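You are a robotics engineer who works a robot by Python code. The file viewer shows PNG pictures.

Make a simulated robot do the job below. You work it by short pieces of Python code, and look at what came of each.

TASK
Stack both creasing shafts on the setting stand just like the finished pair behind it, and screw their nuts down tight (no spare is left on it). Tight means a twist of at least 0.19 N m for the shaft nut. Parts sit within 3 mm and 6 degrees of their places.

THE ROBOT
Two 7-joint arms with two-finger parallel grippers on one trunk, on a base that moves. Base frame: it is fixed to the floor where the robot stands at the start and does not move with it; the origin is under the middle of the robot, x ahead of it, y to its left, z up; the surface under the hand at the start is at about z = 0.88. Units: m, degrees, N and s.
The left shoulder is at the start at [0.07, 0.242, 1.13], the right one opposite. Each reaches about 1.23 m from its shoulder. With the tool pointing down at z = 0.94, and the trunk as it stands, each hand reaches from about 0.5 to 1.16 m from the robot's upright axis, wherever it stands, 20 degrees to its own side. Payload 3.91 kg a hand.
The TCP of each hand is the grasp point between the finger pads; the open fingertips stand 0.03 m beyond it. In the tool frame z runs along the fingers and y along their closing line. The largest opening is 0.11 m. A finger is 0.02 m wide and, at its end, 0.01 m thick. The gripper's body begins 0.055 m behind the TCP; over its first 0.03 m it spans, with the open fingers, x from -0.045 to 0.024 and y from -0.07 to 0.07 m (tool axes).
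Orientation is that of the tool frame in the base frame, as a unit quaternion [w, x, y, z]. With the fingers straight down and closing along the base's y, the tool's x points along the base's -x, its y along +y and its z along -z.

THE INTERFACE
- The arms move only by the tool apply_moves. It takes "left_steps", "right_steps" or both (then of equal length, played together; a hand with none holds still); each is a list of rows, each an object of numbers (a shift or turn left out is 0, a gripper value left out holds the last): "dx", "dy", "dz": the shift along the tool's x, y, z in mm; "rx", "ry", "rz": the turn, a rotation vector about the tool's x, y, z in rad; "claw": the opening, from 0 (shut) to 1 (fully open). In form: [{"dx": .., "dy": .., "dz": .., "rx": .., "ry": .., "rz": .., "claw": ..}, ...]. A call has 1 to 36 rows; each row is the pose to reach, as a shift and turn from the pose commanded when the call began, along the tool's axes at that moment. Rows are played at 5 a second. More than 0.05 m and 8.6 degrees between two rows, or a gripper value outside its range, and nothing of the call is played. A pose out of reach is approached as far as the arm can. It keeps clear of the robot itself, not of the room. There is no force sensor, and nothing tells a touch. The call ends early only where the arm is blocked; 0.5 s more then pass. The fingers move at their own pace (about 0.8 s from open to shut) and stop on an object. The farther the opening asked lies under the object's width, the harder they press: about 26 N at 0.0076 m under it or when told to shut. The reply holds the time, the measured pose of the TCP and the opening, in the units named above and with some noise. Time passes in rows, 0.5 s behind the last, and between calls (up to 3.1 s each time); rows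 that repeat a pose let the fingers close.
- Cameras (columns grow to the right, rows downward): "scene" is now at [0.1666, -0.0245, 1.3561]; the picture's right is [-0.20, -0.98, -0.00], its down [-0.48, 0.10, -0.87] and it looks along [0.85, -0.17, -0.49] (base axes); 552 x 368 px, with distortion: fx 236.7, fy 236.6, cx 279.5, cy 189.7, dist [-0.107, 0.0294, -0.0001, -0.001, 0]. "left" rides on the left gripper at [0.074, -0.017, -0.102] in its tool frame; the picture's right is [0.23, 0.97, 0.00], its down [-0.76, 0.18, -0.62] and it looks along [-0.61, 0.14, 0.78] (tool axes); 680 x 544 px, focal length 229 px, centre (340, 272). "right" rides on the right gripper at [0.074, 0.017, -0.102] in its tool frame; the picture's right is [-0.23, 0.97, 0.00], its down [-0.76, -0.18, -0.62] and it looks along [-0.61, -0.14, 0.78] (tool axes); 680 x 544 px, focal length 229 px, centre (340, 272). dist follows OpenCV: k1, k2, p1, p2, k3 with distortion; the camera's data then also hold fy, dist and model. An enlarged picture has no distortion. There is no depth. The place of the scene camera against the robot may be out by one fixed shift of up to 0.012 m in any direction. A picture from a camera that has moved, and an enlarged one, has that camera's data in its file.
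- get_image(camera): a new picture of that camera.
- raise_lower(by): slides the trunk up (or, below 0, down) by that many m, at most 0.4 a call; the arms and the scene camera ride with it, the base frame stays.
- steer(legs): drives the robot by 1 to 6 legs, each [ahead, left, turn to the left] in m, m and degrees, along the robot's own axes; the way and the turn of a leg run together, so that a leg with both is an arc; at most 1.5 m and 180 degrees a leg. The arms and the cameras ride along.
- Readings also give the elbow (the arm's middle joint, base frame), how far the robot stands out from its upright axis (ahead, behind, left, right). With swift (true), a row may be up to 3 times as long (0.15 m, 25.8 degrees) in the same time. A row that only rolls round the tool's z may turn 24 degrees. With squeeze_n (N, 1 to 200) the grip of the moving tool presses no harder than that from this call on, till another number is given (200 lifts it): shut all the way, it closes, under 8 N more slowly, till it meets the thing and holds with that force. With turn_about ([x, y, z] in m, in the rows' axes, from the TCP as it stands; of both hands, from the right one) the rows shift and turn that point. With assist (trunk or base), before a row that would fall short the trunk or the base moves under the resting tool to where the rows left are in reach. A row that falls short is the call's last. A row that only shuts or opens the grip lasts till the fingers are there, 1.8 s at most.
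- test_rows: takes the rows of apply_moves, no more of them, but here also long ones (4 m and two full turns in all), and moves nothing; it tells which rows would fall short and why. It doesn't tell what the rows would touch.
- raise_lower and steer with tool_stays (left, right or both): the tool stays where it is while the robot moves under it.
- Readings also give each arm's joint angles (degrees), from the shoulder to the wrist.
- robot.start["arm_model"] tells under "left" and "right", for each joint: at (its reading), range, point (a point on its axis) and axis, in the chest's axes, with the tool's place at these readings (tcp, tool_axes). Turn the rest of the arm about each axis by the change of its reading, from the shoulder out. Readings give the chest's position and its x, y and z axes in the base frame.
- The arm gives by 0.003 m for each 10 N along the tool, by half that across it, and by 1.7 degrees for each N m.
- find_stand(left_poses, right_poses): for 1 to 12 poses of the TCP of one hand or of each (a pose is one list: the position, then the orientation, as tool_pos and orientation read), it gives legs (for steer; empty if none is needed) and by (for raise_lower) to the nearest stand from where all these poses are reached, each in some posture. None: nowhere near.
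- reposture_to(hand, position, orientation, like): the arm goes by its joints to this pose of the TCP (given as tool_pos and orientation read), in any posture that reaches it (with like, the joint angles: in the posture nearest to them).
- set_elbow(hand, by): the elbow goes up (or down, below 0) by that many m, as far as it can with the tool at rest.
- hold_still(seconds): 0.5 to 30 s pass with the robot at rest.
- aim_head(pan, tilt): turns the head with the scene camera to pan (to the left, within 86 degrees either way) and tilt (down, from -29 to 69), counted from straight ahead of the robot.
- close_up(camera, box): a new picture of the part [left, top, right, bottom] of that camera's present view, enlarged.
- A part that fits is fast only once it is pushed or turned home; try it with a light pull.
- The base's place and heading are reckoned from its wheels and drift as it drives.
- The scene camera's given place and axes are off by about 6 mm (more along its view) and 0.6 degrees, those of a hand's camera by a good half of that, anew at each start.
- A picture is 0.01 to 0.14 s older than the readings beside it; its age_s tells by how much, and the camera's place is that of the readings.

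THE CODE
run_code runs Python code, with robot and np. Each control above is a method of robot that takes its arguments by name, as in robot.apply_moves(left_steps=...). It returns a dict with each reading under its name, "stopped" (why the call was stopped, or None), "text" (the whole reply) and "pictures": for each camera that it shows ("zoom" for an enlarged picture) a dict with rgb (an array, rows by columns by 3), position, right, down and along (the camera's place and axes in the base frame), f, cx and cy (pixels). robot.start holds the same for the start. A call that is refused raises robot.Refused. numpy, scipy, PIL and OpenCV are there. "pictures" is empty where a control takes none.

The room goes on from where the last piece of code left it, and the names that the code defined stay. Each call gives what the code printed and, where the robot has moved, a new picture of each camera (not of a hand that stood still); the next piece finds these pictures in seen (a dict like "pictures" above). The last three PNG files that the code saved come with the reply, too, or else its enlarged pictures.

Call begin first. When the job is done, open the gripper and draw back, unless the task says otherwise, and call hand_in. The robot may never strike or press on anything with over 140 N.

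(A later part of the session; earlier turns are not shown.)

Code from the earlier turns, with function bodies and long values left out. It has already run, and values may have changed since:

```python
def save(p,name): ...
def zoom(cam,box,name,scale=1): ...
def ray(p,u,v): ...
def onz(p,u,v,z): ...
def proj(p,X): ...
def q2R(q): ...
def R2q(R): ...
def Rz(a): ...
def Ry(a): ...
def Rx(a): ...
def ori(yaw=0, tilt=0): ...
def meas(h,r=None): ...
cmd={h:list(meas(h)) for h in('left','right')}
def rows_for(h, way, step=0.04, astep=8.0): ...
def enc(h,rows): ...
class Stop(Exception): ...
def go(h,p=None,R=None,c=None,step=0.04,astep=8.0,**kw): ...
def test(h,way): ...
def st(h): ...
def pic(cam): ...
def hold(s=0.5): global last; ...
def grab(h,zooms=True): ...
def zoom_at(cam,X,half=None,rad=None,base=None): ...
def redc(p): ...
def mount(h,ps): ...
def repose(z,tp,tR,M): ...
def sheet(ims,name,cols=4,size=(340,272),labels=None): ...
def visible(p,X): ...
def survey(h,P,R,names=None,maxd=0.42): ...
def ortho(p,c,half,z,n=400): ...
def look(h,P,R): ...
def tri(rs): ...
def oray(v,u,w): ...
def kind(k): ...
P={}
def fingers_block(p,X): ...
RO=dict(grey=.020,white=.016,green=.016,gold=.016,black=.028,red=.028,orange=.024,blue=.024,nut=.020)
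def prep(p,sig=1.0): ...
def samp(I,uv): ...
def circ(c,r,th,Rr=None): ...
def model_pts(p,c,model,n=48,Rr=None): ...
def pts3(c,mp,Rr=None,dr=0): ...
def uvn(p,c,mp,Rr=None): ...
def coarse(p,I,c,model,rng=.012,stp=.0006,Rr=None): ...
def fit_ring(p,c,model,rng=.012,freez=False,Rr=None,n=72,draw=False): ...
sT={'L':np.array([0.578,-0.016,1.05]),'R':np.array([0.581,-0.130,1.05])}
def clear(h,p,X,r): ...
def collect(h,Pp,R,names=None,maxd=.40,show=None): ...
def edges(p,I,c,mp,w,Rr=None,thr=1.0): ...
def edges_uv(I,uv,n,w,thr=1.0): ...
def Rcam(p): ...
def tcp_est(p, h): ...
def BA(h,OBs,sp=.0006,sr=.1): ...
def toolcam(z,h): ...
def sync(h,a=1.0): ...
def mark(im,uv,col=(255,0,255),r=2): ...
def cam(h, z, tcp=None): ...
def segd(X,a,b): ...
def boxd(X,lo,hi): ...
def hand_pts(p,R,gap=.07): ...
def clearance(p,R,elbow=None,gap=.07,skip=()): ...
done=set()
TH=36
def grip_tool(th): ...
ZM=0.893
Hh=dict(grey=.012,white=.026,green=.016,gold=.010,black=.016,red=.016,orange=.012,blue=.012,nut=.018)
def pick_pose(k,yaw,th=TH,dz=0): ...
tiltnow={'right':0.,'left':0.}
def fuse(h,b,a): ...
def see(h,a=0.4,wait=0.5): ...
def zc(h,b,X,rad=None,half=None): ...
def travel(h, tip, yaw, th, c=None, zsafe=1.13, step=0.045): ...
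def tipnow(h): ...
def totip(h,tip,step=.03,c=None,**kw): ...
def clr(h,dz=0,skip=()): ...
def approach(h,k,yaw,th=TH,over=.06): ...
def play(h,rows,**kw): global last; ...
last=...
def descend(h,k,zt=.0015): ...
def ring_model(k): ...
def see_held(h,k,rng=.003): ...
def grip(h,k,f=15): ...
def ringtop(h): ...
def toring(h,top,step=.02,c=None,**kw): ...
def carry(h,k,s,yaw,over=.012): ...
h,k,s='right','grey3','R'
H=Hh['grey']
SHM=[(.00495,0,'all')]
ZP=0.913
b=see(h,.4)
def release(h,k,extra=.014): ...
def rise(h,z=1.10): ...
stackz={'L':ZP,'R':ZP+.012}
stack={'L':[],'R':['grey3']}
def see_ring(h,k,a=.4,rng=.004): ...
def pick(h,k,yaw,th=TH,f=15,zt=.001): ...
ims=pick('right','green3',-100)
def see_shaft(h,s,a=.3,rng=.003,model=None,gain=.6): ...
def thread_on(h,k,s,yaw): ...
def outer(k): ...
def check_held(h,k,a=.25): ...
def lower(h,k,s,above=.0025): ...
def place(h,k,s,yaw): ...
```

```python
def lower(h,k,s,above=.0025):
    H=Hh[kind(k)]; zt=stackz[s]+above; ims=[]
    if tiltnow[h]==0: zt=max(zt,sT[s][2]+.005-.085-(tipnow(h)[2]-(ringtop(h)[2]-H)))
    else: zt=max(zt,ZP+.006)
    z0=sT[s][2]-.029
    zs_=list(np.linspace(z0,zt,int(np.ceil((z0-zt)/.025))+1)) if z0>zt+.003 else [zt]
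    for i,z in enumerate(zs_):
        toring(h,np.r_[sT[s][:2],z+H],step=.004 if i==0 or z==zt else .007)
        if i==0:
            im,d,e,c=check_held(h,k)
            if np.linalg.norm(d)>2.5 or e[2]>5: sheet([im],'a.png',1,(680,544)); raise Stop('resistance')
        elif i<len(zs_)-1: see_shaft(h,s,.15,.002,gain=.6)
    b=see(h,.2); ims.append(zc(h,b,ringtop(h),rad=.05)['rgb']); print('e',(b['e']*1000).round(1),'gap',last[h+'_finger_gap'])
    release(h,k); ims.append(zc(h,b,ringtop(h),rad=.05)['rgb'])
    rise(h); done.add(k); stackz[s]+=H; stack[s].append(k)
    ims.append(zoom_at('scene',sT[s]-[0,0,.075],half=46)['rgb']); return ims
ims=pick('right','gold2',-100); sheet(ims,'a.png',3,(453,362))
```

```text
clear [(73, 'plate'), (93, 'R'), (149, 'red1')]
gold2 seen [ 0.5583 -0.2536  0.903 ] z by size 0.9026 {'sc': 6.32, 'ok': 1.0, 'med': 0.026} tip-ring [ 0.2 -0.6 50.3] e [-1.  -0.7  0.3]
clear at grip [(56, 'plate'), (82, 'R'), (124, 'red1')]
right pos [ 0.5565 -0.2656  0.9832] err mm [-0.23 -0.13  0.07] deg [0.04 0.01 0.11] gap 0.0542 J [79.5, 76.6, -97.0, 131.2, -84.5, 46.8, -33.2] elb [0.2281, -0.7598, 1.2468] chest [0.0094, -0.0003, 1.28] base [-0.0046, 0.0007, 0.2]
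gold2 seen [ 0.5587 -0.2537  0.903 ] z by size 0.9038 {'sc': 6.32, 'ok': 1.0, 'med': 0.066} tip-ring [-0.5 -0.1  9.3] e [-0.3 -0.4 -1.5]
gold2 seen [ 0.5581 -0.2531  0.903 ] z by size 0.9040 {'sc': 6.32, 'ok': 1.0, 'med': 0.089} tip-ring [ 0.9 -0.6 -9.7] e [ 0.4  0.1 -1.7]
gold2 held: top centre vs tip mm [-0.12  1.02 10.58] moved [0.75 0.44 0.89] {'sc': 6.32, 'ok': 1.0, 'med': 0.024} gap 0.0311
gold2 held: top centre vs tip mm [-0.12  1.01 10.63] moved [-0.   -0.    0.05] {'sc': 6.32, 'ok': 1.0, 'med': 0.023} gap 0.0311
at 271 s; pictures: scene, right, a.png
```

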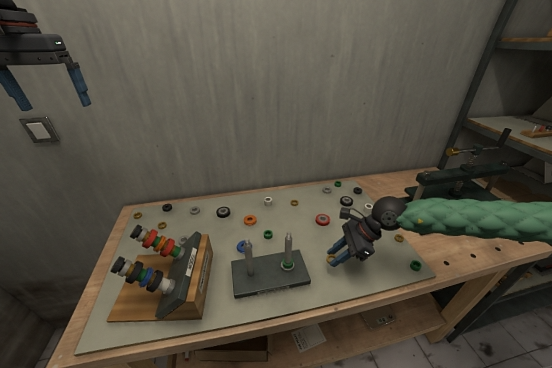

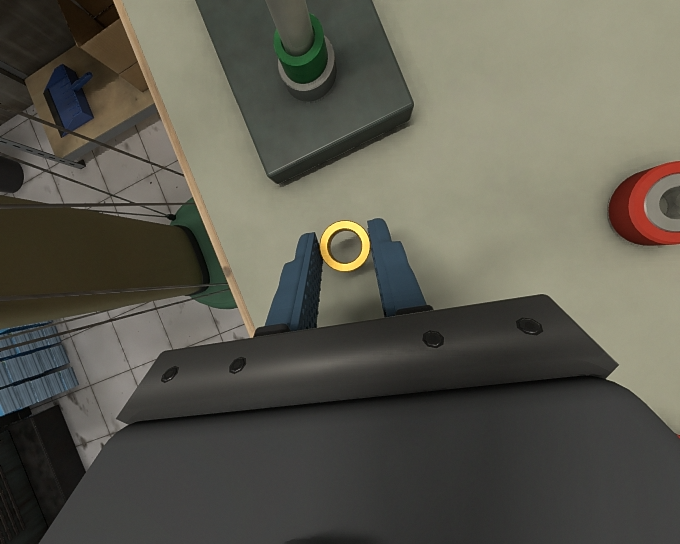

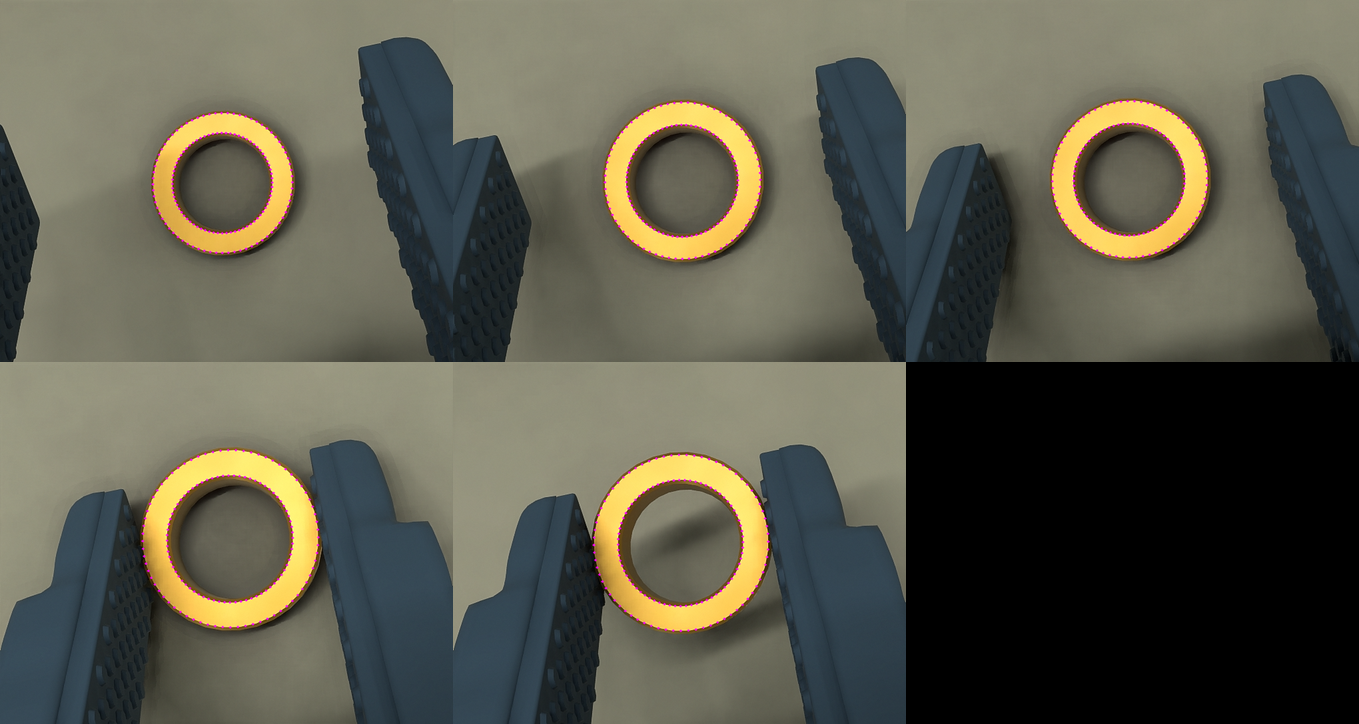

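```python
def stack_view(h,s,zc_,rad=.05):
    b=see(h,.2); z=zc(h,b,np.r_[sT[s][:2],zc_],rad=rad); im=z['rgb'].copy(); zz=ZP; th=np.linspace(0,6.283,70)
    v=z['position']-sT[s]; a0=np.arctan2(v[1],v[0]); th=a0+np.linspace(-1.5,1.5,25)
    for k in stack[s]:
        for q,col in((zz,(255,0,255)),(zz+Hh[kind(k)],(0,255,255))): mark(im,proj(z,circ(np.r_[sT[s][:2],q],RO[kind(k)],th)),col,1)
        zz+=Hh[kind(k)]
    return im
sheet([stack_view('right','R',.93)],'b.png',1,(850,680))
place('right','gold2','R',-105)
```

```text
gold2 held: top centre vs tip mm [-0.02  1.01 10.63] moved [-0.   -0.01  0.  ] {'sc': 6.32, 'ok': 1.0, 'med': 0.024} gap 0.0311
right pos [ 0.5731 -0.1361  1.1017] err mm [-1.06 -0.06  1.23] deg [-0.03  0.09  0.14] gap 0.0311 J [87.8, 63.2, -90.9, 135.3, -90.8, 52.6, -3.8] elb [0.3494, -0.7081, 1.2728] chest [0.0111, 0.0, 1.2818] base [-0.0046, 0.0007, 0.2]
shaft R d [ 0.38 -0.53] zsize 1.0627 {'sc': 6.32, 'ok': 1.0, 'med': 0.046} ringtop-tip [-0.99  0.59 20.58] 
shaft R d [-0.5   0.16] zsize 1.0628 {'sc': 6.32, 'ok': 1.0, 'med': 0.051} ringtop-tip [ 0.14 -0.44 10.88] 
shaft R d [ 0.4  -0.29] zsize 1.0627 {'sc': 6.32, 'ok': 1.0, 'med': 0.057} ringtop-tip [-0.58  0.37  2.67] 
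shaft R d [-0.25 -0.41] zsize 1.0624 {'sc': 6.32, 'ok': 1.0, 'med': 0.044} ringtop-tip [ 0.14  0.16 -4.24] 
  bottom z 1.0322 e [ 0.8 -0.6  0.8] shift [-0.03  0.03 -0.16] {'sc': 6.32, 'ok': 1.0, 'med': 0.016} 0.0311
shaft R d [-0.25  0.12] zsize 1.0610 {'sc': 6.32, 'ok': 1.0, 'med': 0.025} ringtop-tip [  0.35  -0.03 -41.09] 
shaft R d [0.16 0.47] zsize 1.0617 {'sc': 6.32, 'ok': 1.0, 'med': 0.035} ringtop-tip [ -0.22  -0.59 -63.34] 
shaft R d [0.2  0.47] zsize 1.0623 {'sc': 6.32, 'ok': 1.0, 'med': 0.116} ringtop-tip [ -0.23  -0.71 -85.64] 
e [ 0.4  0.4 -0. ] gap 0.0311
at 293 s; pictures: scene, right, b.png, a.png
```

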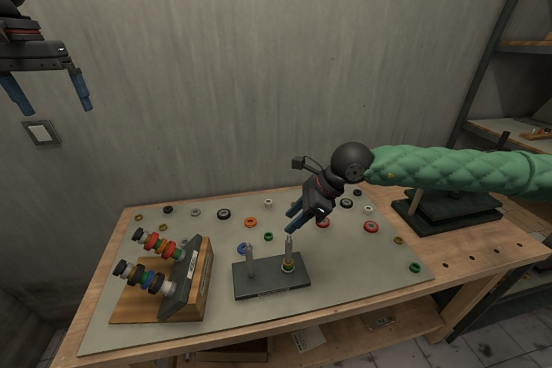

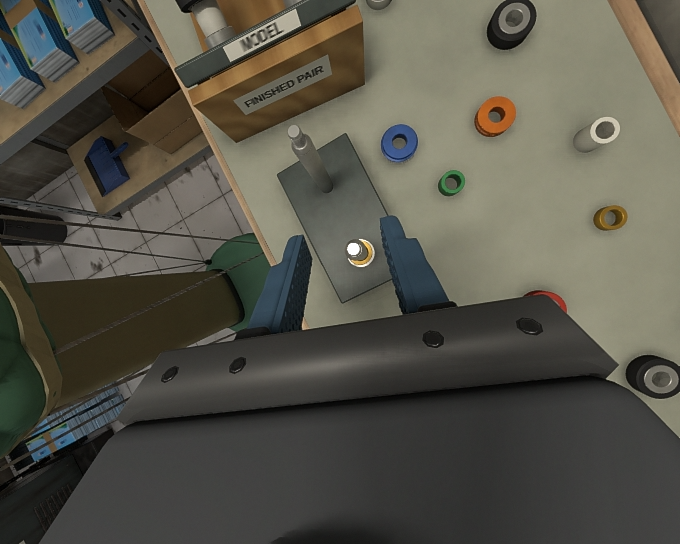

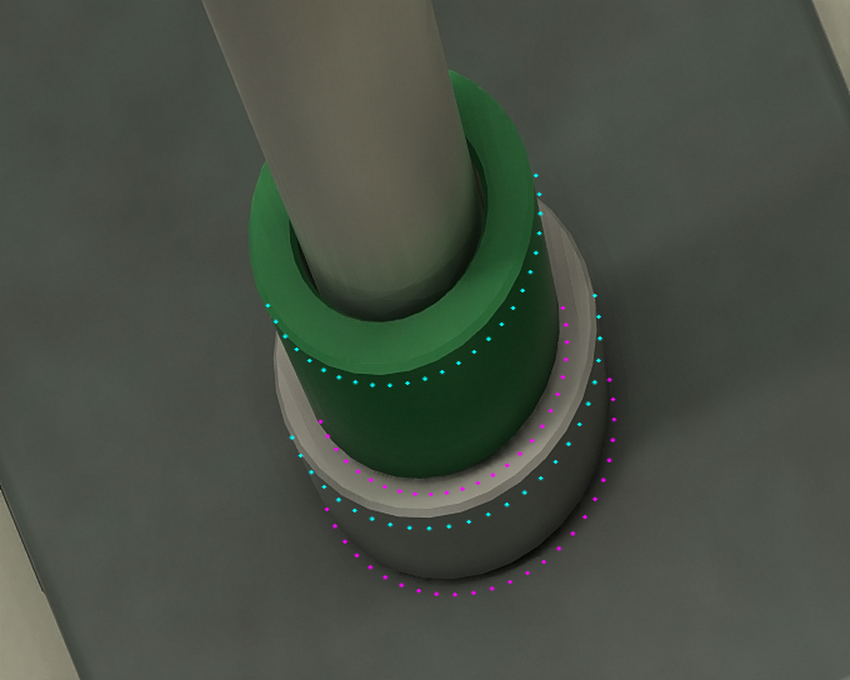

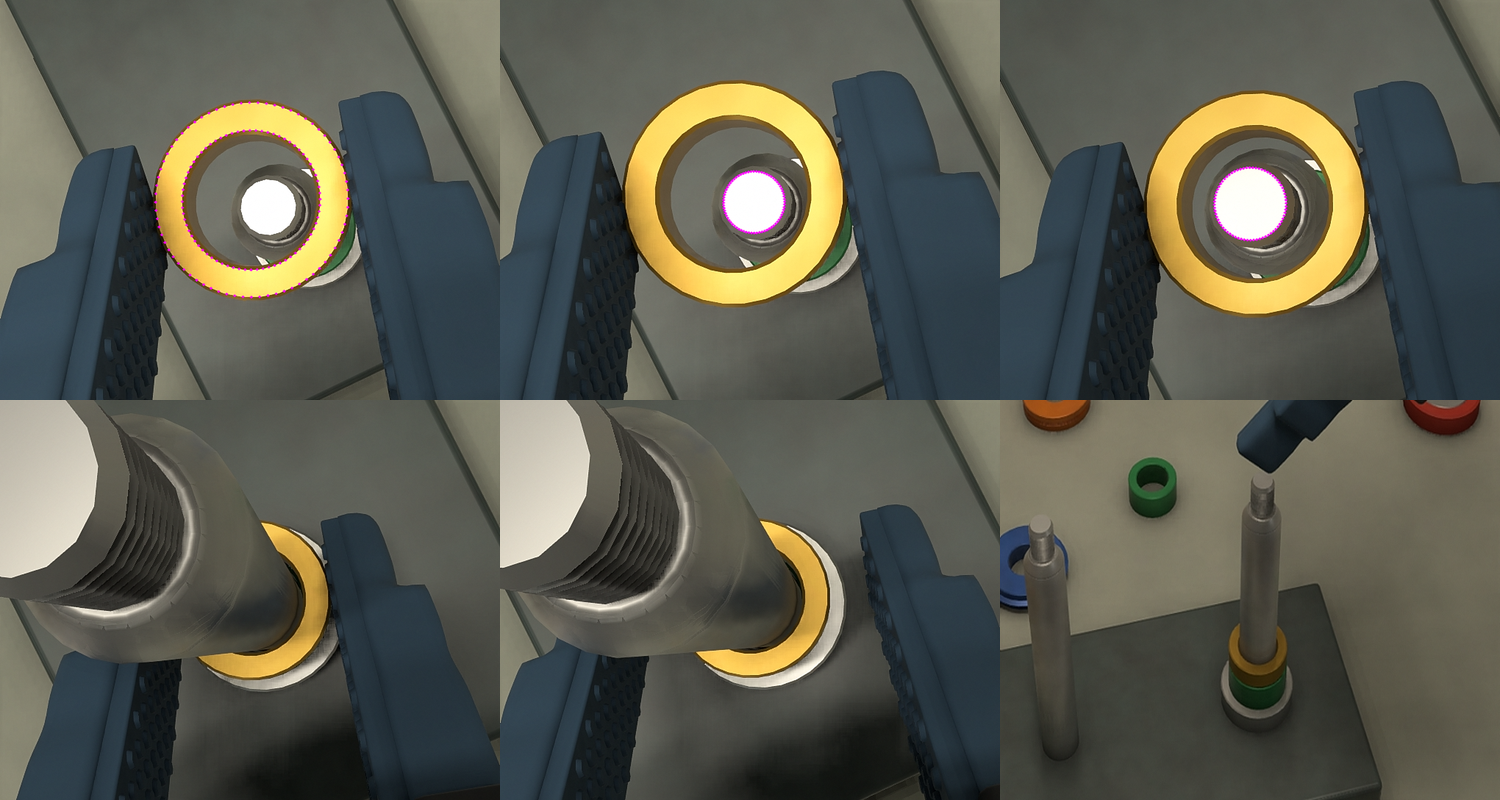

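```python
ZP=.9145; stackz['L']=ZP; stackz['R']+=.0015; sT['L'][2]=sT['R'][2]=1.062
ims=pick('right','red1',-125,f=20,zt=.002); sheet(ims,'a.png',3,(453,362))
```

```text
clear [(61, 'handle'), (89, 'press'), (101, 'black2')]
red1 seen [ 0.7674 -0.3042  0.909 ] z by size 0.9071 {'sc': 6.32, 'ok': 1.0, 'med': 0.108} tip-ring [ 4.1  0.4 44.1] e [2.3 0.1 0.1]
clear at grip [(59, 'handle'), (60, 'black2'), (76, 'red2')]
right pos [ 0.7652 -0.3136  0.9827] err mm [ 0.24 -0.33 -0.27] deg [0.12 0.01 0.01] gap 0.0782 J [80.2, 66.3, -93.8, 109.9, -89.6, 43.5, -14.9] elb [0.318, -0.7224, 1.2427] chest [0.0101, -0.0003, 1.2857] base [-0.0046, 0.0007, 0.2]
red1 seen [ 0.768  -0.3039  0.909 ] z by size 0.9086 {'sc': 6.32, 'ok': 1.0, 'med': 0.08} tip-ring [-1.1 -0.8  3.3] e [-1.  -1.2 -1.4]
red1 seen [ 0.7679 -0.3041  0.909 ] z by size 0.9082 {'sc': 6.32, 'ok': 1.0, 'med': 0.082} tip-ring [  0.2   0.4 -14.7] e [ 0.3  0.5 -1.7]
red1 held: top centre vs tip mm [-0.36  0.17 13.31] moved [-0.15  0.53 -1.4 ] {'sc': 6.32, 'ok': 1.0, 'med': 0.081} gap 0.0534
red1 held: top centre vs tip mm [-0.36  0.16 13.29] moved [ 0.01 -0.   -0.02] {'sc': 6.32, 'ok': 1.0, 'med': 0.075} gap 0.0534
at 304 s; pictures: scene, right, a.png
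```

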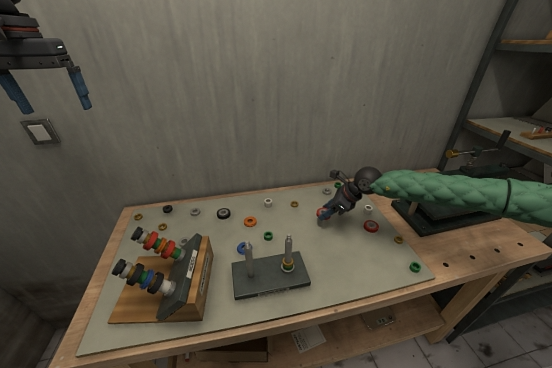

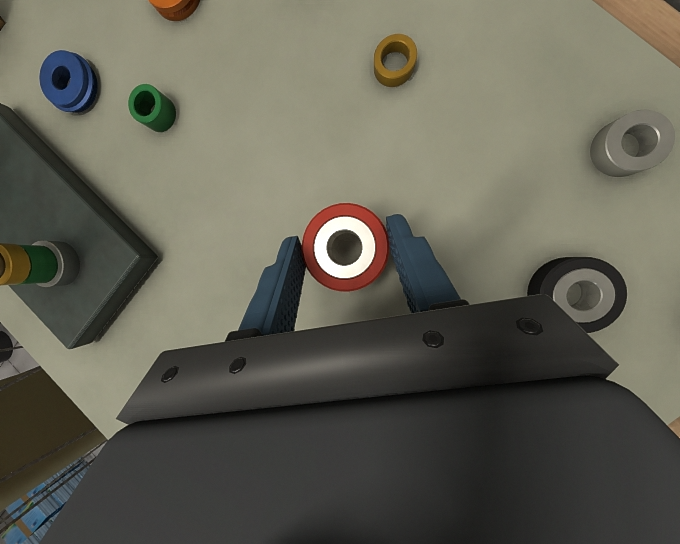

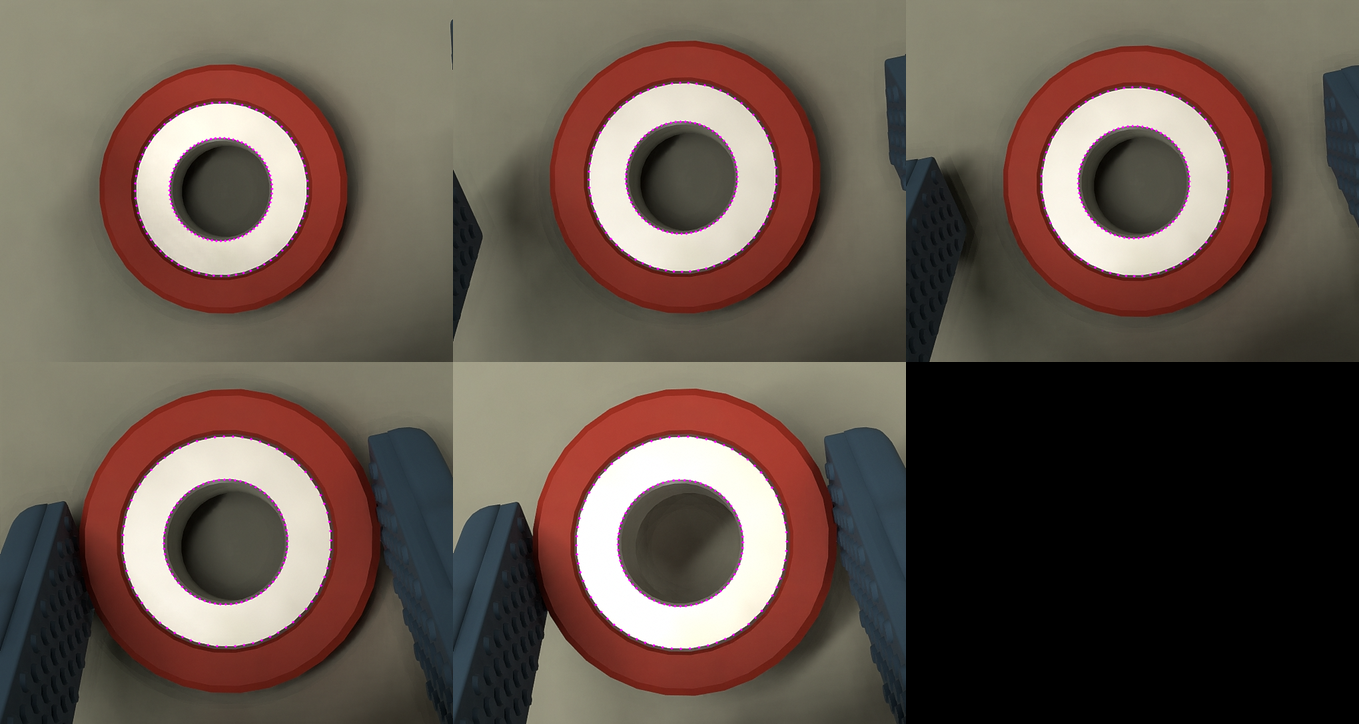

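```python
RO['red']=.027
def ring_model(k):
    kd=kind(k); ro=RO[kd]
    if kd in('red','black'): return [(.0185,0,'all'),(.0111,0,'all')]
    if kd=='nut': return [(ro,-.0005,'far'),(.0064,0,'all')]
    return [(ro-.0005,0,'all'),(.0111,0,'all')]
def outer(k): return ring_model(k)[:1]
place('right','red1','R',-105)
```

```text
red1 held: top centre vs tip mm [-0.29 -0.09 14.44] moved [ 0.1  -0.1   1.15] {'sc': 6.32, 'ok': 1.0, 'med': 0.015} gap 0.0534
right pos [ 0.5754 -0.1339  1.1053] err mm [0.39 0.96 0.69] deg [0.11 0.08 0.06] gap 0.0534 J [85.6, 63.0, -88.8, 135.0, -91.3, 53.2, -3.8] elb [0.3473, -0.7071, 1.2714] chest [0.011, 0.0019, 1.2888] base [-0.0046, 0.0007, 0.2]
shaft R d [-0.54 -0.5 ] zsize 1.0624 {'sc': 6.32, 'ok': 1.0, 'med': 0.016} ringtop-tip [ 0.99  0.87 27.36] 
shaft R d [0.22 0.11] zsize 1.0627 {'sc': 6.32, 'ok': 1.0, 'med': 0.019} ringtop-tip [-0.19 -0.3  16.72] 
shaft R d [ 0.84 -0.7 ] zsize 1.0629 {'sc': 6.32, 'ok': 1.0, 'med': 0.026} ringtop-tip [-1.43  0.67  8.84] 
shaft R d [0.15 0.47] zsize 1.0628 {'sc': 6.32, 'ok': 1.0, 'med': 0.022} ringtop-tip [-0.27 -0.73  1.74] 
  bottom z 1.0329 e [-0.4 -0.5 -0.2] shift [-0.02  0.01 -0.04] {'sc': 6.32, 'ok': 1.0, 'med': 0.021} 0.0534
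shaft R d [-0.14  0.1 ] zsize 1.0616 {'sc': 6.32, 'ok': 1.0, 'med': 0.034} ringtop-tip [  0.08  -0.28 -32.5 ] 
shaft R d [-0.53 -0.22] zsize 1.0613 {'sc': 6.32, 'ok': 1.0, 'med': 0.048} ringtop-tip [  0.48   0.09 -51.98] 
shaft R d [0.22 0.09] zsize 1.0624 {'sc': 6.32, 'ok': 1.0, 'med': 0.026} ringtop-tip [ -0.22  -0.24 -71.64] 
e [-0.6 -0.4 -0.2] gap 0.0534
at 325 s; pictures: scene, right, a.png
```

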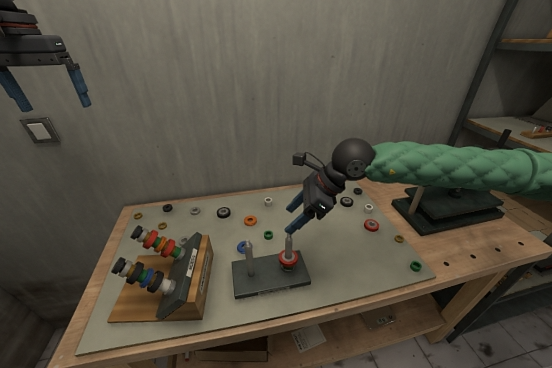

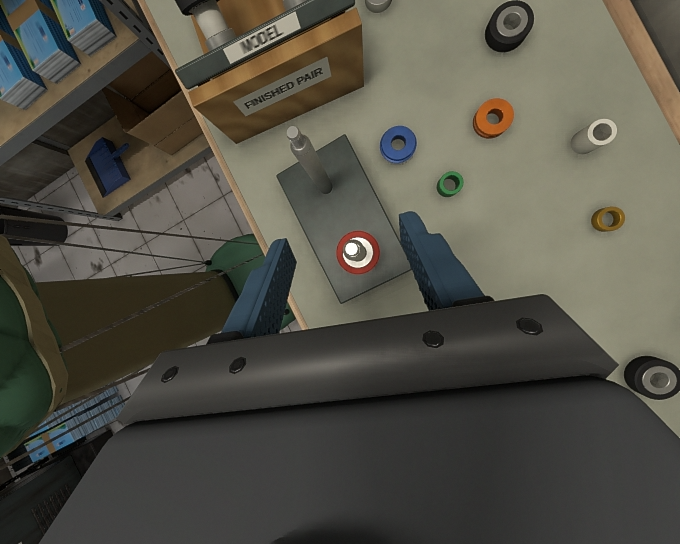

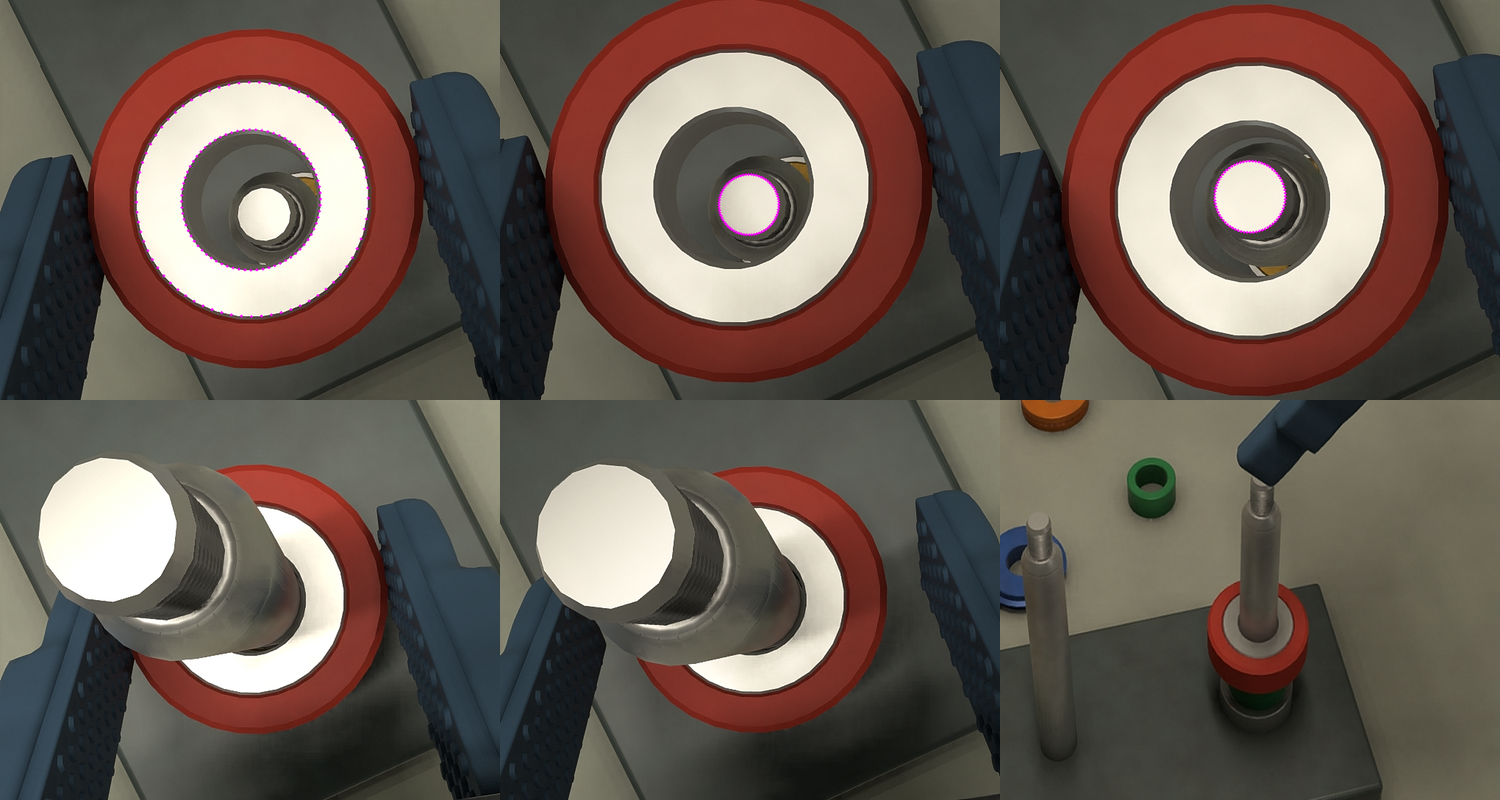

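```python
ims=pick('right','gold1',-130,zt=.002); sheet(ims,'b.png',5,(300,240))
place('right','gold1','R',-105)
```

```text
clear [(47, 'handle'), (81, 'press'), (82, 'white1')]
gold1 seen [ 0.8944 -0.2257  0.903 ] z by size 0.9028 {'sc': 6.32, 'ok': 1.0, 'med': 0.027} tip-ring [ 3.1  1.9 47.1] e [ 2.6  0.9 -3.7]
clear at grip [(52, 'handle'), (66, 'white1'), (75, 'grey4')]
right pos [ 0.8912 -0.2328  0.9797] err mm [ 1.11 -0.18 -0.2 ] deg [ 0.01 -0.01  0.07] gap 0.0544 J [79.7, 51.1, -91.5, 95.3, -93.4, 44.8, -7.5] elb [0.4318, -0.6397, 1.2238] chest [0.0117, 0.0005, 1.2883] base [-0.0046, 0.0007, 0.2]
gold1 seen [ 0.8944 -0.2249  0.903 ] z by size 0.9026 {'sc': 6.32, 'ok': 1.0, 'med': 0.027} tip-ring [-0.7 -2.2 10. ] e [-1.3 -2.9 -0. ]
gold1 seen [ 0.8947 -0.226   0.903 ] z by size 0.9017 {'sc': 6.32, 'ok': 1.0, 'med': 0.111} tip-ring [-0.2  1.3 -7.2] e [0.2 0.5 2. ]
gold1 held: top centre vs tip mm [-0.6  -0.19  5.88] moved [-0.85  1.11 -1.31] {'sc': 6.32, 'ok': 1.0, 'med': 0.031} gap 0.031
gold1 held: top centre vs tip mm [-0.6  -0.19  5.99] moved [-0.01 -0.01  0.1 ] {'sc': 6.27, 'ok': 1.0, 'med': 0.032} gap 0.031
gold1 held: top centre vs tip mm [-0.46 -0.42  5.84] moved [ 0.01  0.01 -0.14] {'sc': 6.32, 'ok': 1.0, 'med': 0.021} gap 0.031
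right pos [ 0.5749 -0.1343  1.1065] err mm [0.11 0.06 0.68] deg [-0.16 -0.09  0.02] gap 0.031 J [86.0, 62.9, -89.5, 135.4, -92.3, 53.1, -3.0] elb [0.3507, -0.7073, 1.2758] chest [0.0101, 0.0012, 1.2937] base [-0.0046, 0.0007, 0.2]
shaft R d [ 0.86 -0.25] zsize 1.0621 {'sc': 6.32, 'ok': 1.0, 'med': 0.023} ringtop-tip [-1.03  0.67 19.79] 
shaft R d [0.57 0.04] zsize 1.0618 {'sc': 6.32, 'ok': 1.0, 'med': 0.023} ringtop-tip [-0.94 -0.41 11.17] 
shaft R d [-0.11  0.52] zsize 1.0616 {'sc': 6.32, 'ok': 1.0, 'med': 0.029} ringtop-tip [ 0.4  -0.98  3.19] 
shaft R d [-0.52  0.08] zsize 1.0611 {'sc': 6.32, 'ok': 1.0, 'med': 0.037} ringtop-tip [ 0.72 -0.32 -3.53] 
  bottom z 1.0331 e [-0.   0.9  0.4] shift [-0.04  0.06 -0.49] {'sc': 6.32, 'ok': 1.0, 'med': 0.037} 0.031
shaft R d [ 0.71 -0.6 ] zsize 1.0612 {'sc': 6.32, 'ok': 1.0, 'med': 0.04} ringtop-tip [ -0.75   0.57 -39.54] 
shaft R d [-0.35  0.04] zsize 1.0616 {'sc': 6.32, 'ok': 1.0, 'med': 0.032} ringtop-tip [  0.53  -0.19 -60.26] 
e [ 0.5 -0.8  0.4] gap 0.031
at 355 s; pictures: scene, right, b.png, a.png
```

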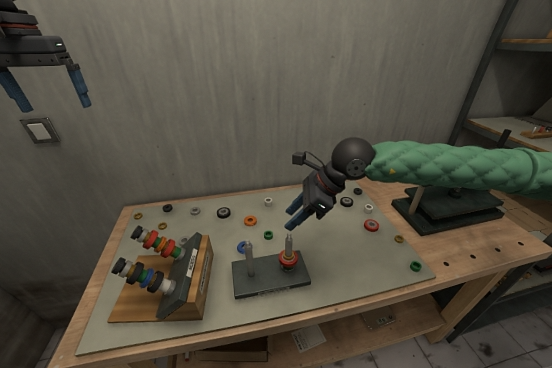

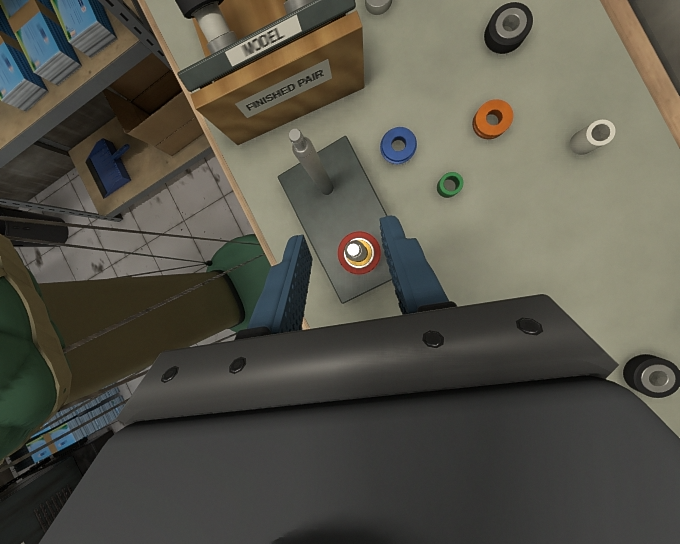

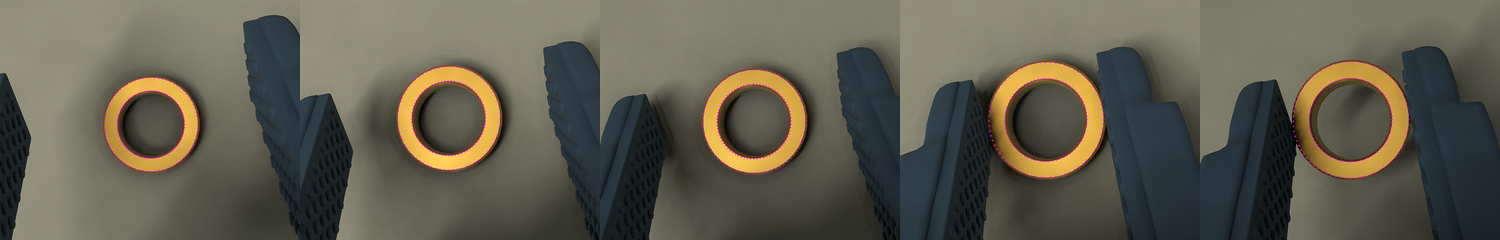

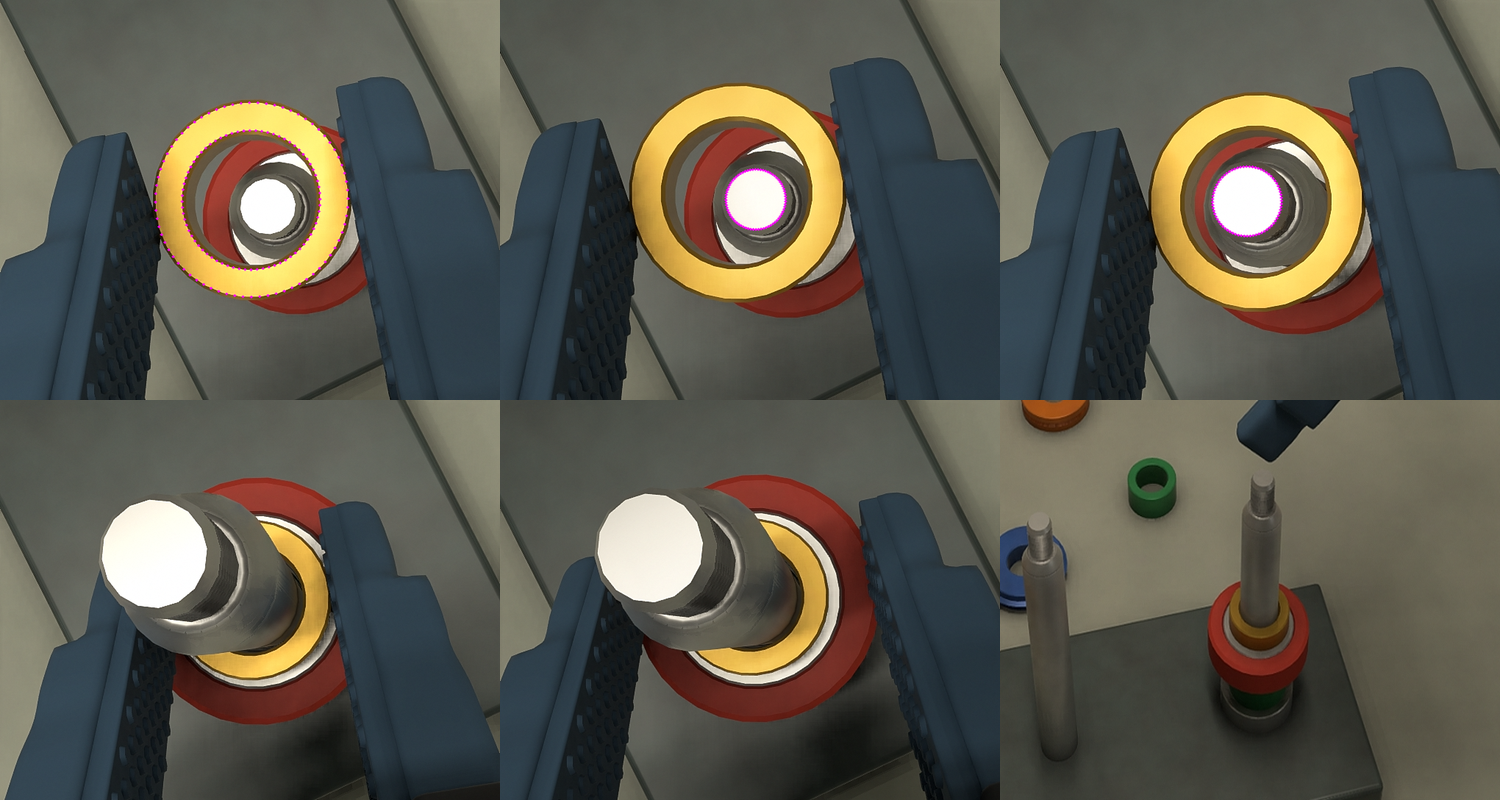

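```python
zsz={}
def see_ring(h,k,a=.4,rng=.004):
    b=see(h,a); z=zc(h,b,P[k],rad=.045); c,info=fit_ring(z,P[k],ring_model(k),rng=rng,draw=True)
    c2,i2=fit_ring(z,c,ring_model(k),rng=0,freez=True); c2,i2=fit_ring(z,c2,ring_model(k),rng=0,freez=True)
    im=info.pop('im'); print(k,'seen',c,'z by size %.4f'%c2[2],info,i2['med'],'tip-ring',((tipnow(h)-c)*1000).round(1),'e',(b['e']*1000).round(1))
    if info['sc']<3.3 or info['med']>.33:
        sheet([im],'bad.png',1,(680,544)); raise Stop('bad ring fit')
    P[k][:2]=c[:2]; zsz[k]=(c2[2]-P[k][2]) if i2['med']<.08 else 0; return im
def pick(h,k,yaw,th=TH,f=15,zt=.0015):
    ims=[approach(h,k,yaw,th)]
    cl_=clr(h,ZM+zt-tipnow(h)[2],skip=(k,))
    if cl_[0][0]<8: raise Stop('tight '+str(cl_))
    ims+=descend(h,k,zt)
    for i in range(2):
        d=np.r_[(P[k]-tipnow(h))[:2],ZM+zt+np.clip(zsz[k],-.002,.002)-tipnow(h)[2]]
        if np.linalg.norm(d[:2])>.0018 or d[2]<-.0012:
            totip(h,tipnow(h)+.8*d); ims[-1]=see_ring(h,k,.3)
    ims+=grip(h,k,f)
    if abs(last[h+'_finger_gap']-(2*RO[kind(k)]-.002))>.0055: sheet(ims,'a.png',3,(453,362)); raise Stop('gap')
    return ims
ims=pick('right','orange',-105,f=18,zt=.001); sheet(ims,'b.png',3,(453,362))
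```

```text
clear [(59, 'handle'), (76, 'blue'), (76, 'green1')]
orange seen [ 0.8223 -0.0353  0.905 ] z by size 0.9050 {'sc': 6.32, 'ok': 1.0, 'med': 0.024} 0.025 tip-ring [-0.2  1.1 46. ] e [-0.5 -0.8 -2.5]
clear at grip [(30, 'white1'), (34, 'green1'), (51, 'blue')]
right pos [ 0.8187 -0.0453  0.9804] err mm [-0.4  -0.09 -0.47] deg [-0.04 -0.06  0.03] gap 0.0699 J [79.8, 40.4, -91.7, 99.6, -87.7, 48.3, -20.2] elb [0.498, -0.5684, 1.2053] chest [0.0119, 0.0026, 1.2844] base [-0.0046, 0.0007, 0.2]
orange seen [ 0.8224 -0.0338  0.905 ] z by size 0.9047 {'sc': 6.32, 'ok': 1.0, 'med': 0.026} 0.026 tip-ring [-0.2 -2.3  7.9] e [-0.1 -1.5 -0.2]
orange seen [ 0.8224 -0.0352  0.905 ] z by size 0.9037 {'sc': 6.32, 'ok': 1.0, 'med': 0.137} 0.025 tip-ring [  0.3   1.5 -10.6] e [0.8 0.4 0.9]
orange seen [ 0.8221 -0.035   0.905 ] z by size 0.9036 {'sc': 6.32, 'ok': 1.0, 'med': 0.142} 0.029 tip-ring [  0.1   0.1 -11.6] e [-0.7 -0.4  1.5]
orange held: top centre vs tip mm [-0.28 -0.06  9.77] moved [-0.14 -0.01 -1.8 ] {'sc': 6.32, 'ok': 1.0, 'med': 0.027} gap 0.0471
orange held: top centre vs tip mm [-0.29 -0.05 10.5 ] moved [-0.    0.01  0.73] {'sc': 6.15, 'ok': 1.0, 'med': 0.088} gap 0.0471
at 368 s; pictures: scene, right, b.png
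```

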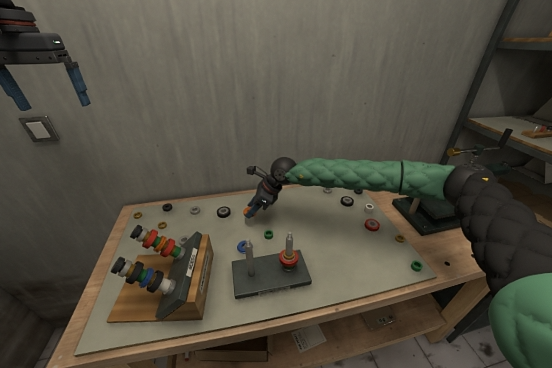

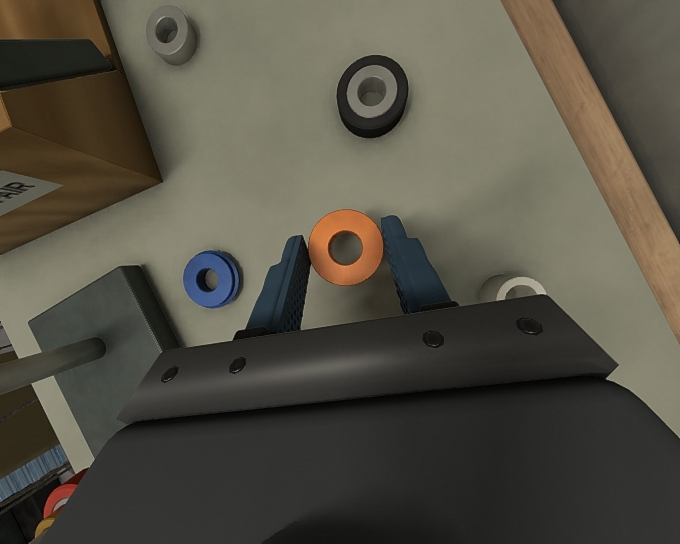

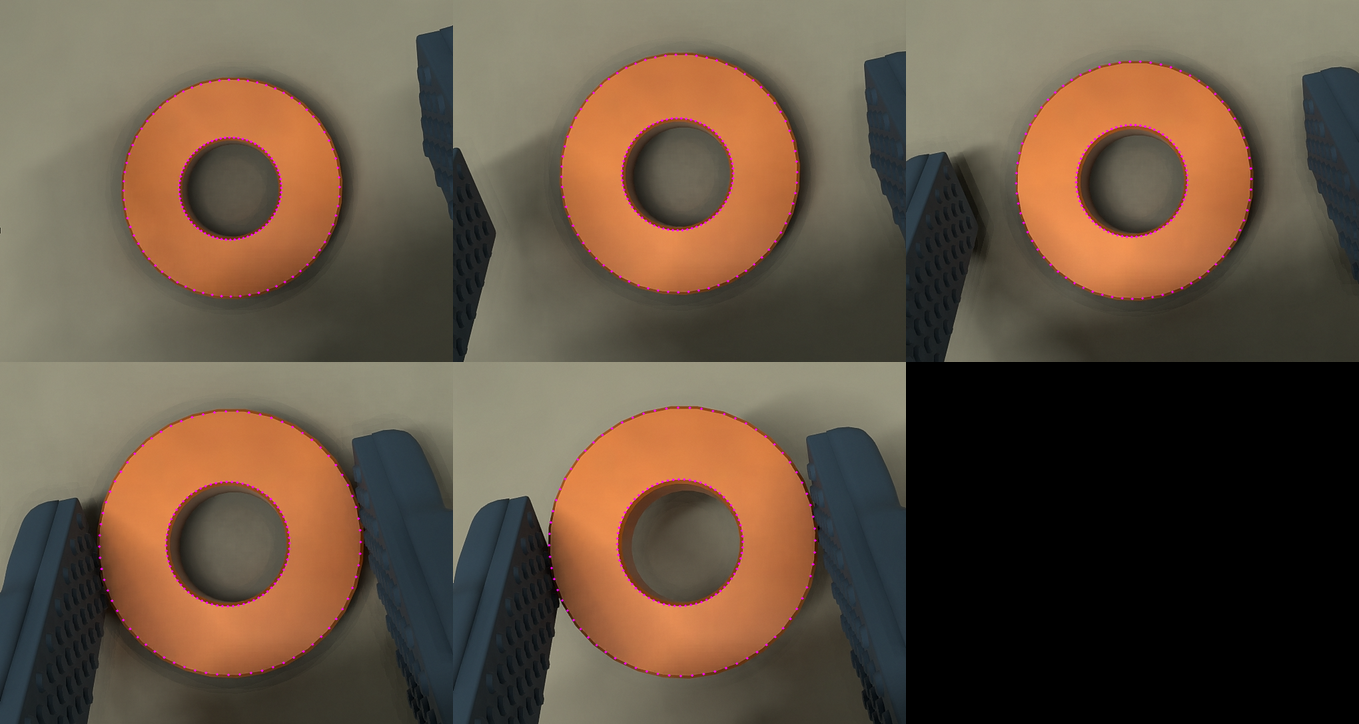

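```python
place('right','orange','R',-105)
```

```text
orange held: top centre vs tip mm [-0.28 -0.08  9.82] moved [ 0.   -0.02 -0.67] {'sc': 6.32, 'ok': 1.0, 'med': 0.029} gap 0.0471
right pos [ 0.5743 -0.1341  1.1036] err mm [-0.45  0.64  0.14] deg [ 0.11 -0.04  0.17] gap 0.0471 J [88.3, 63.0, -90.4, 135.3, -90.5, 53.0, -3.3] elb [0.3496, -0.7057, 1.2697] chest [0.0108, 0.0007, 1.2781] base [-0.0046, 0.0007, 0.2]
shaft R d [-0.58 -0.39] zsize 1.0618 {'sc': 6.32, 'ok': 1.0, 'med': 0.027} ringtop-tip [ 0.71  0.85 21.61] 
shaft R d [-0.33 -0.63] zsize 1.0624 {'sc': 6.32, 'ok': 1.0, 'med': 0.02} ringtop-tip [ 0.49  0.63 12.8 ] 
shaft R d [0.12 0.07] zsize 1.0621 {'sc': 6.32, 'ok': 1.0, 'med': 0.024} ringtop-tip [-0.24 -0.2   5.15] 
shaft R d [-0.03  0.28] zsize 1.0623 {'sc': 6.32, 'ok': 1.0, 'med': 0.025} ringtop-tip [-0.08 -0.64 -1.98] 
  bottom z 1.0330 e [ 0.2  0.3 -0.1] shift [-0.29 -0.37 -0.36] {'sc': 6.04, 'ok': 1.0, 'med': 0.165} 0.0472
shaft R d [-0.3  -0.67] zsize 1.0620 {'sc': 6.32, 'ok': 1.0, 'med': 0.027} ringtop-tip [  0.29   0.76 -34.4 ] 
shaft R d [-0.69 -0.74] zsize 1.0623 {'sc': 6.32, 'ok': 1.0, 'med': 0.018} ringtop-tip [  0.74   0.68 -51.73] 
e [ 0.1 -0.2 -0.1] gap 0.047
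at 388 s; pictures: scene, right, a.png
```

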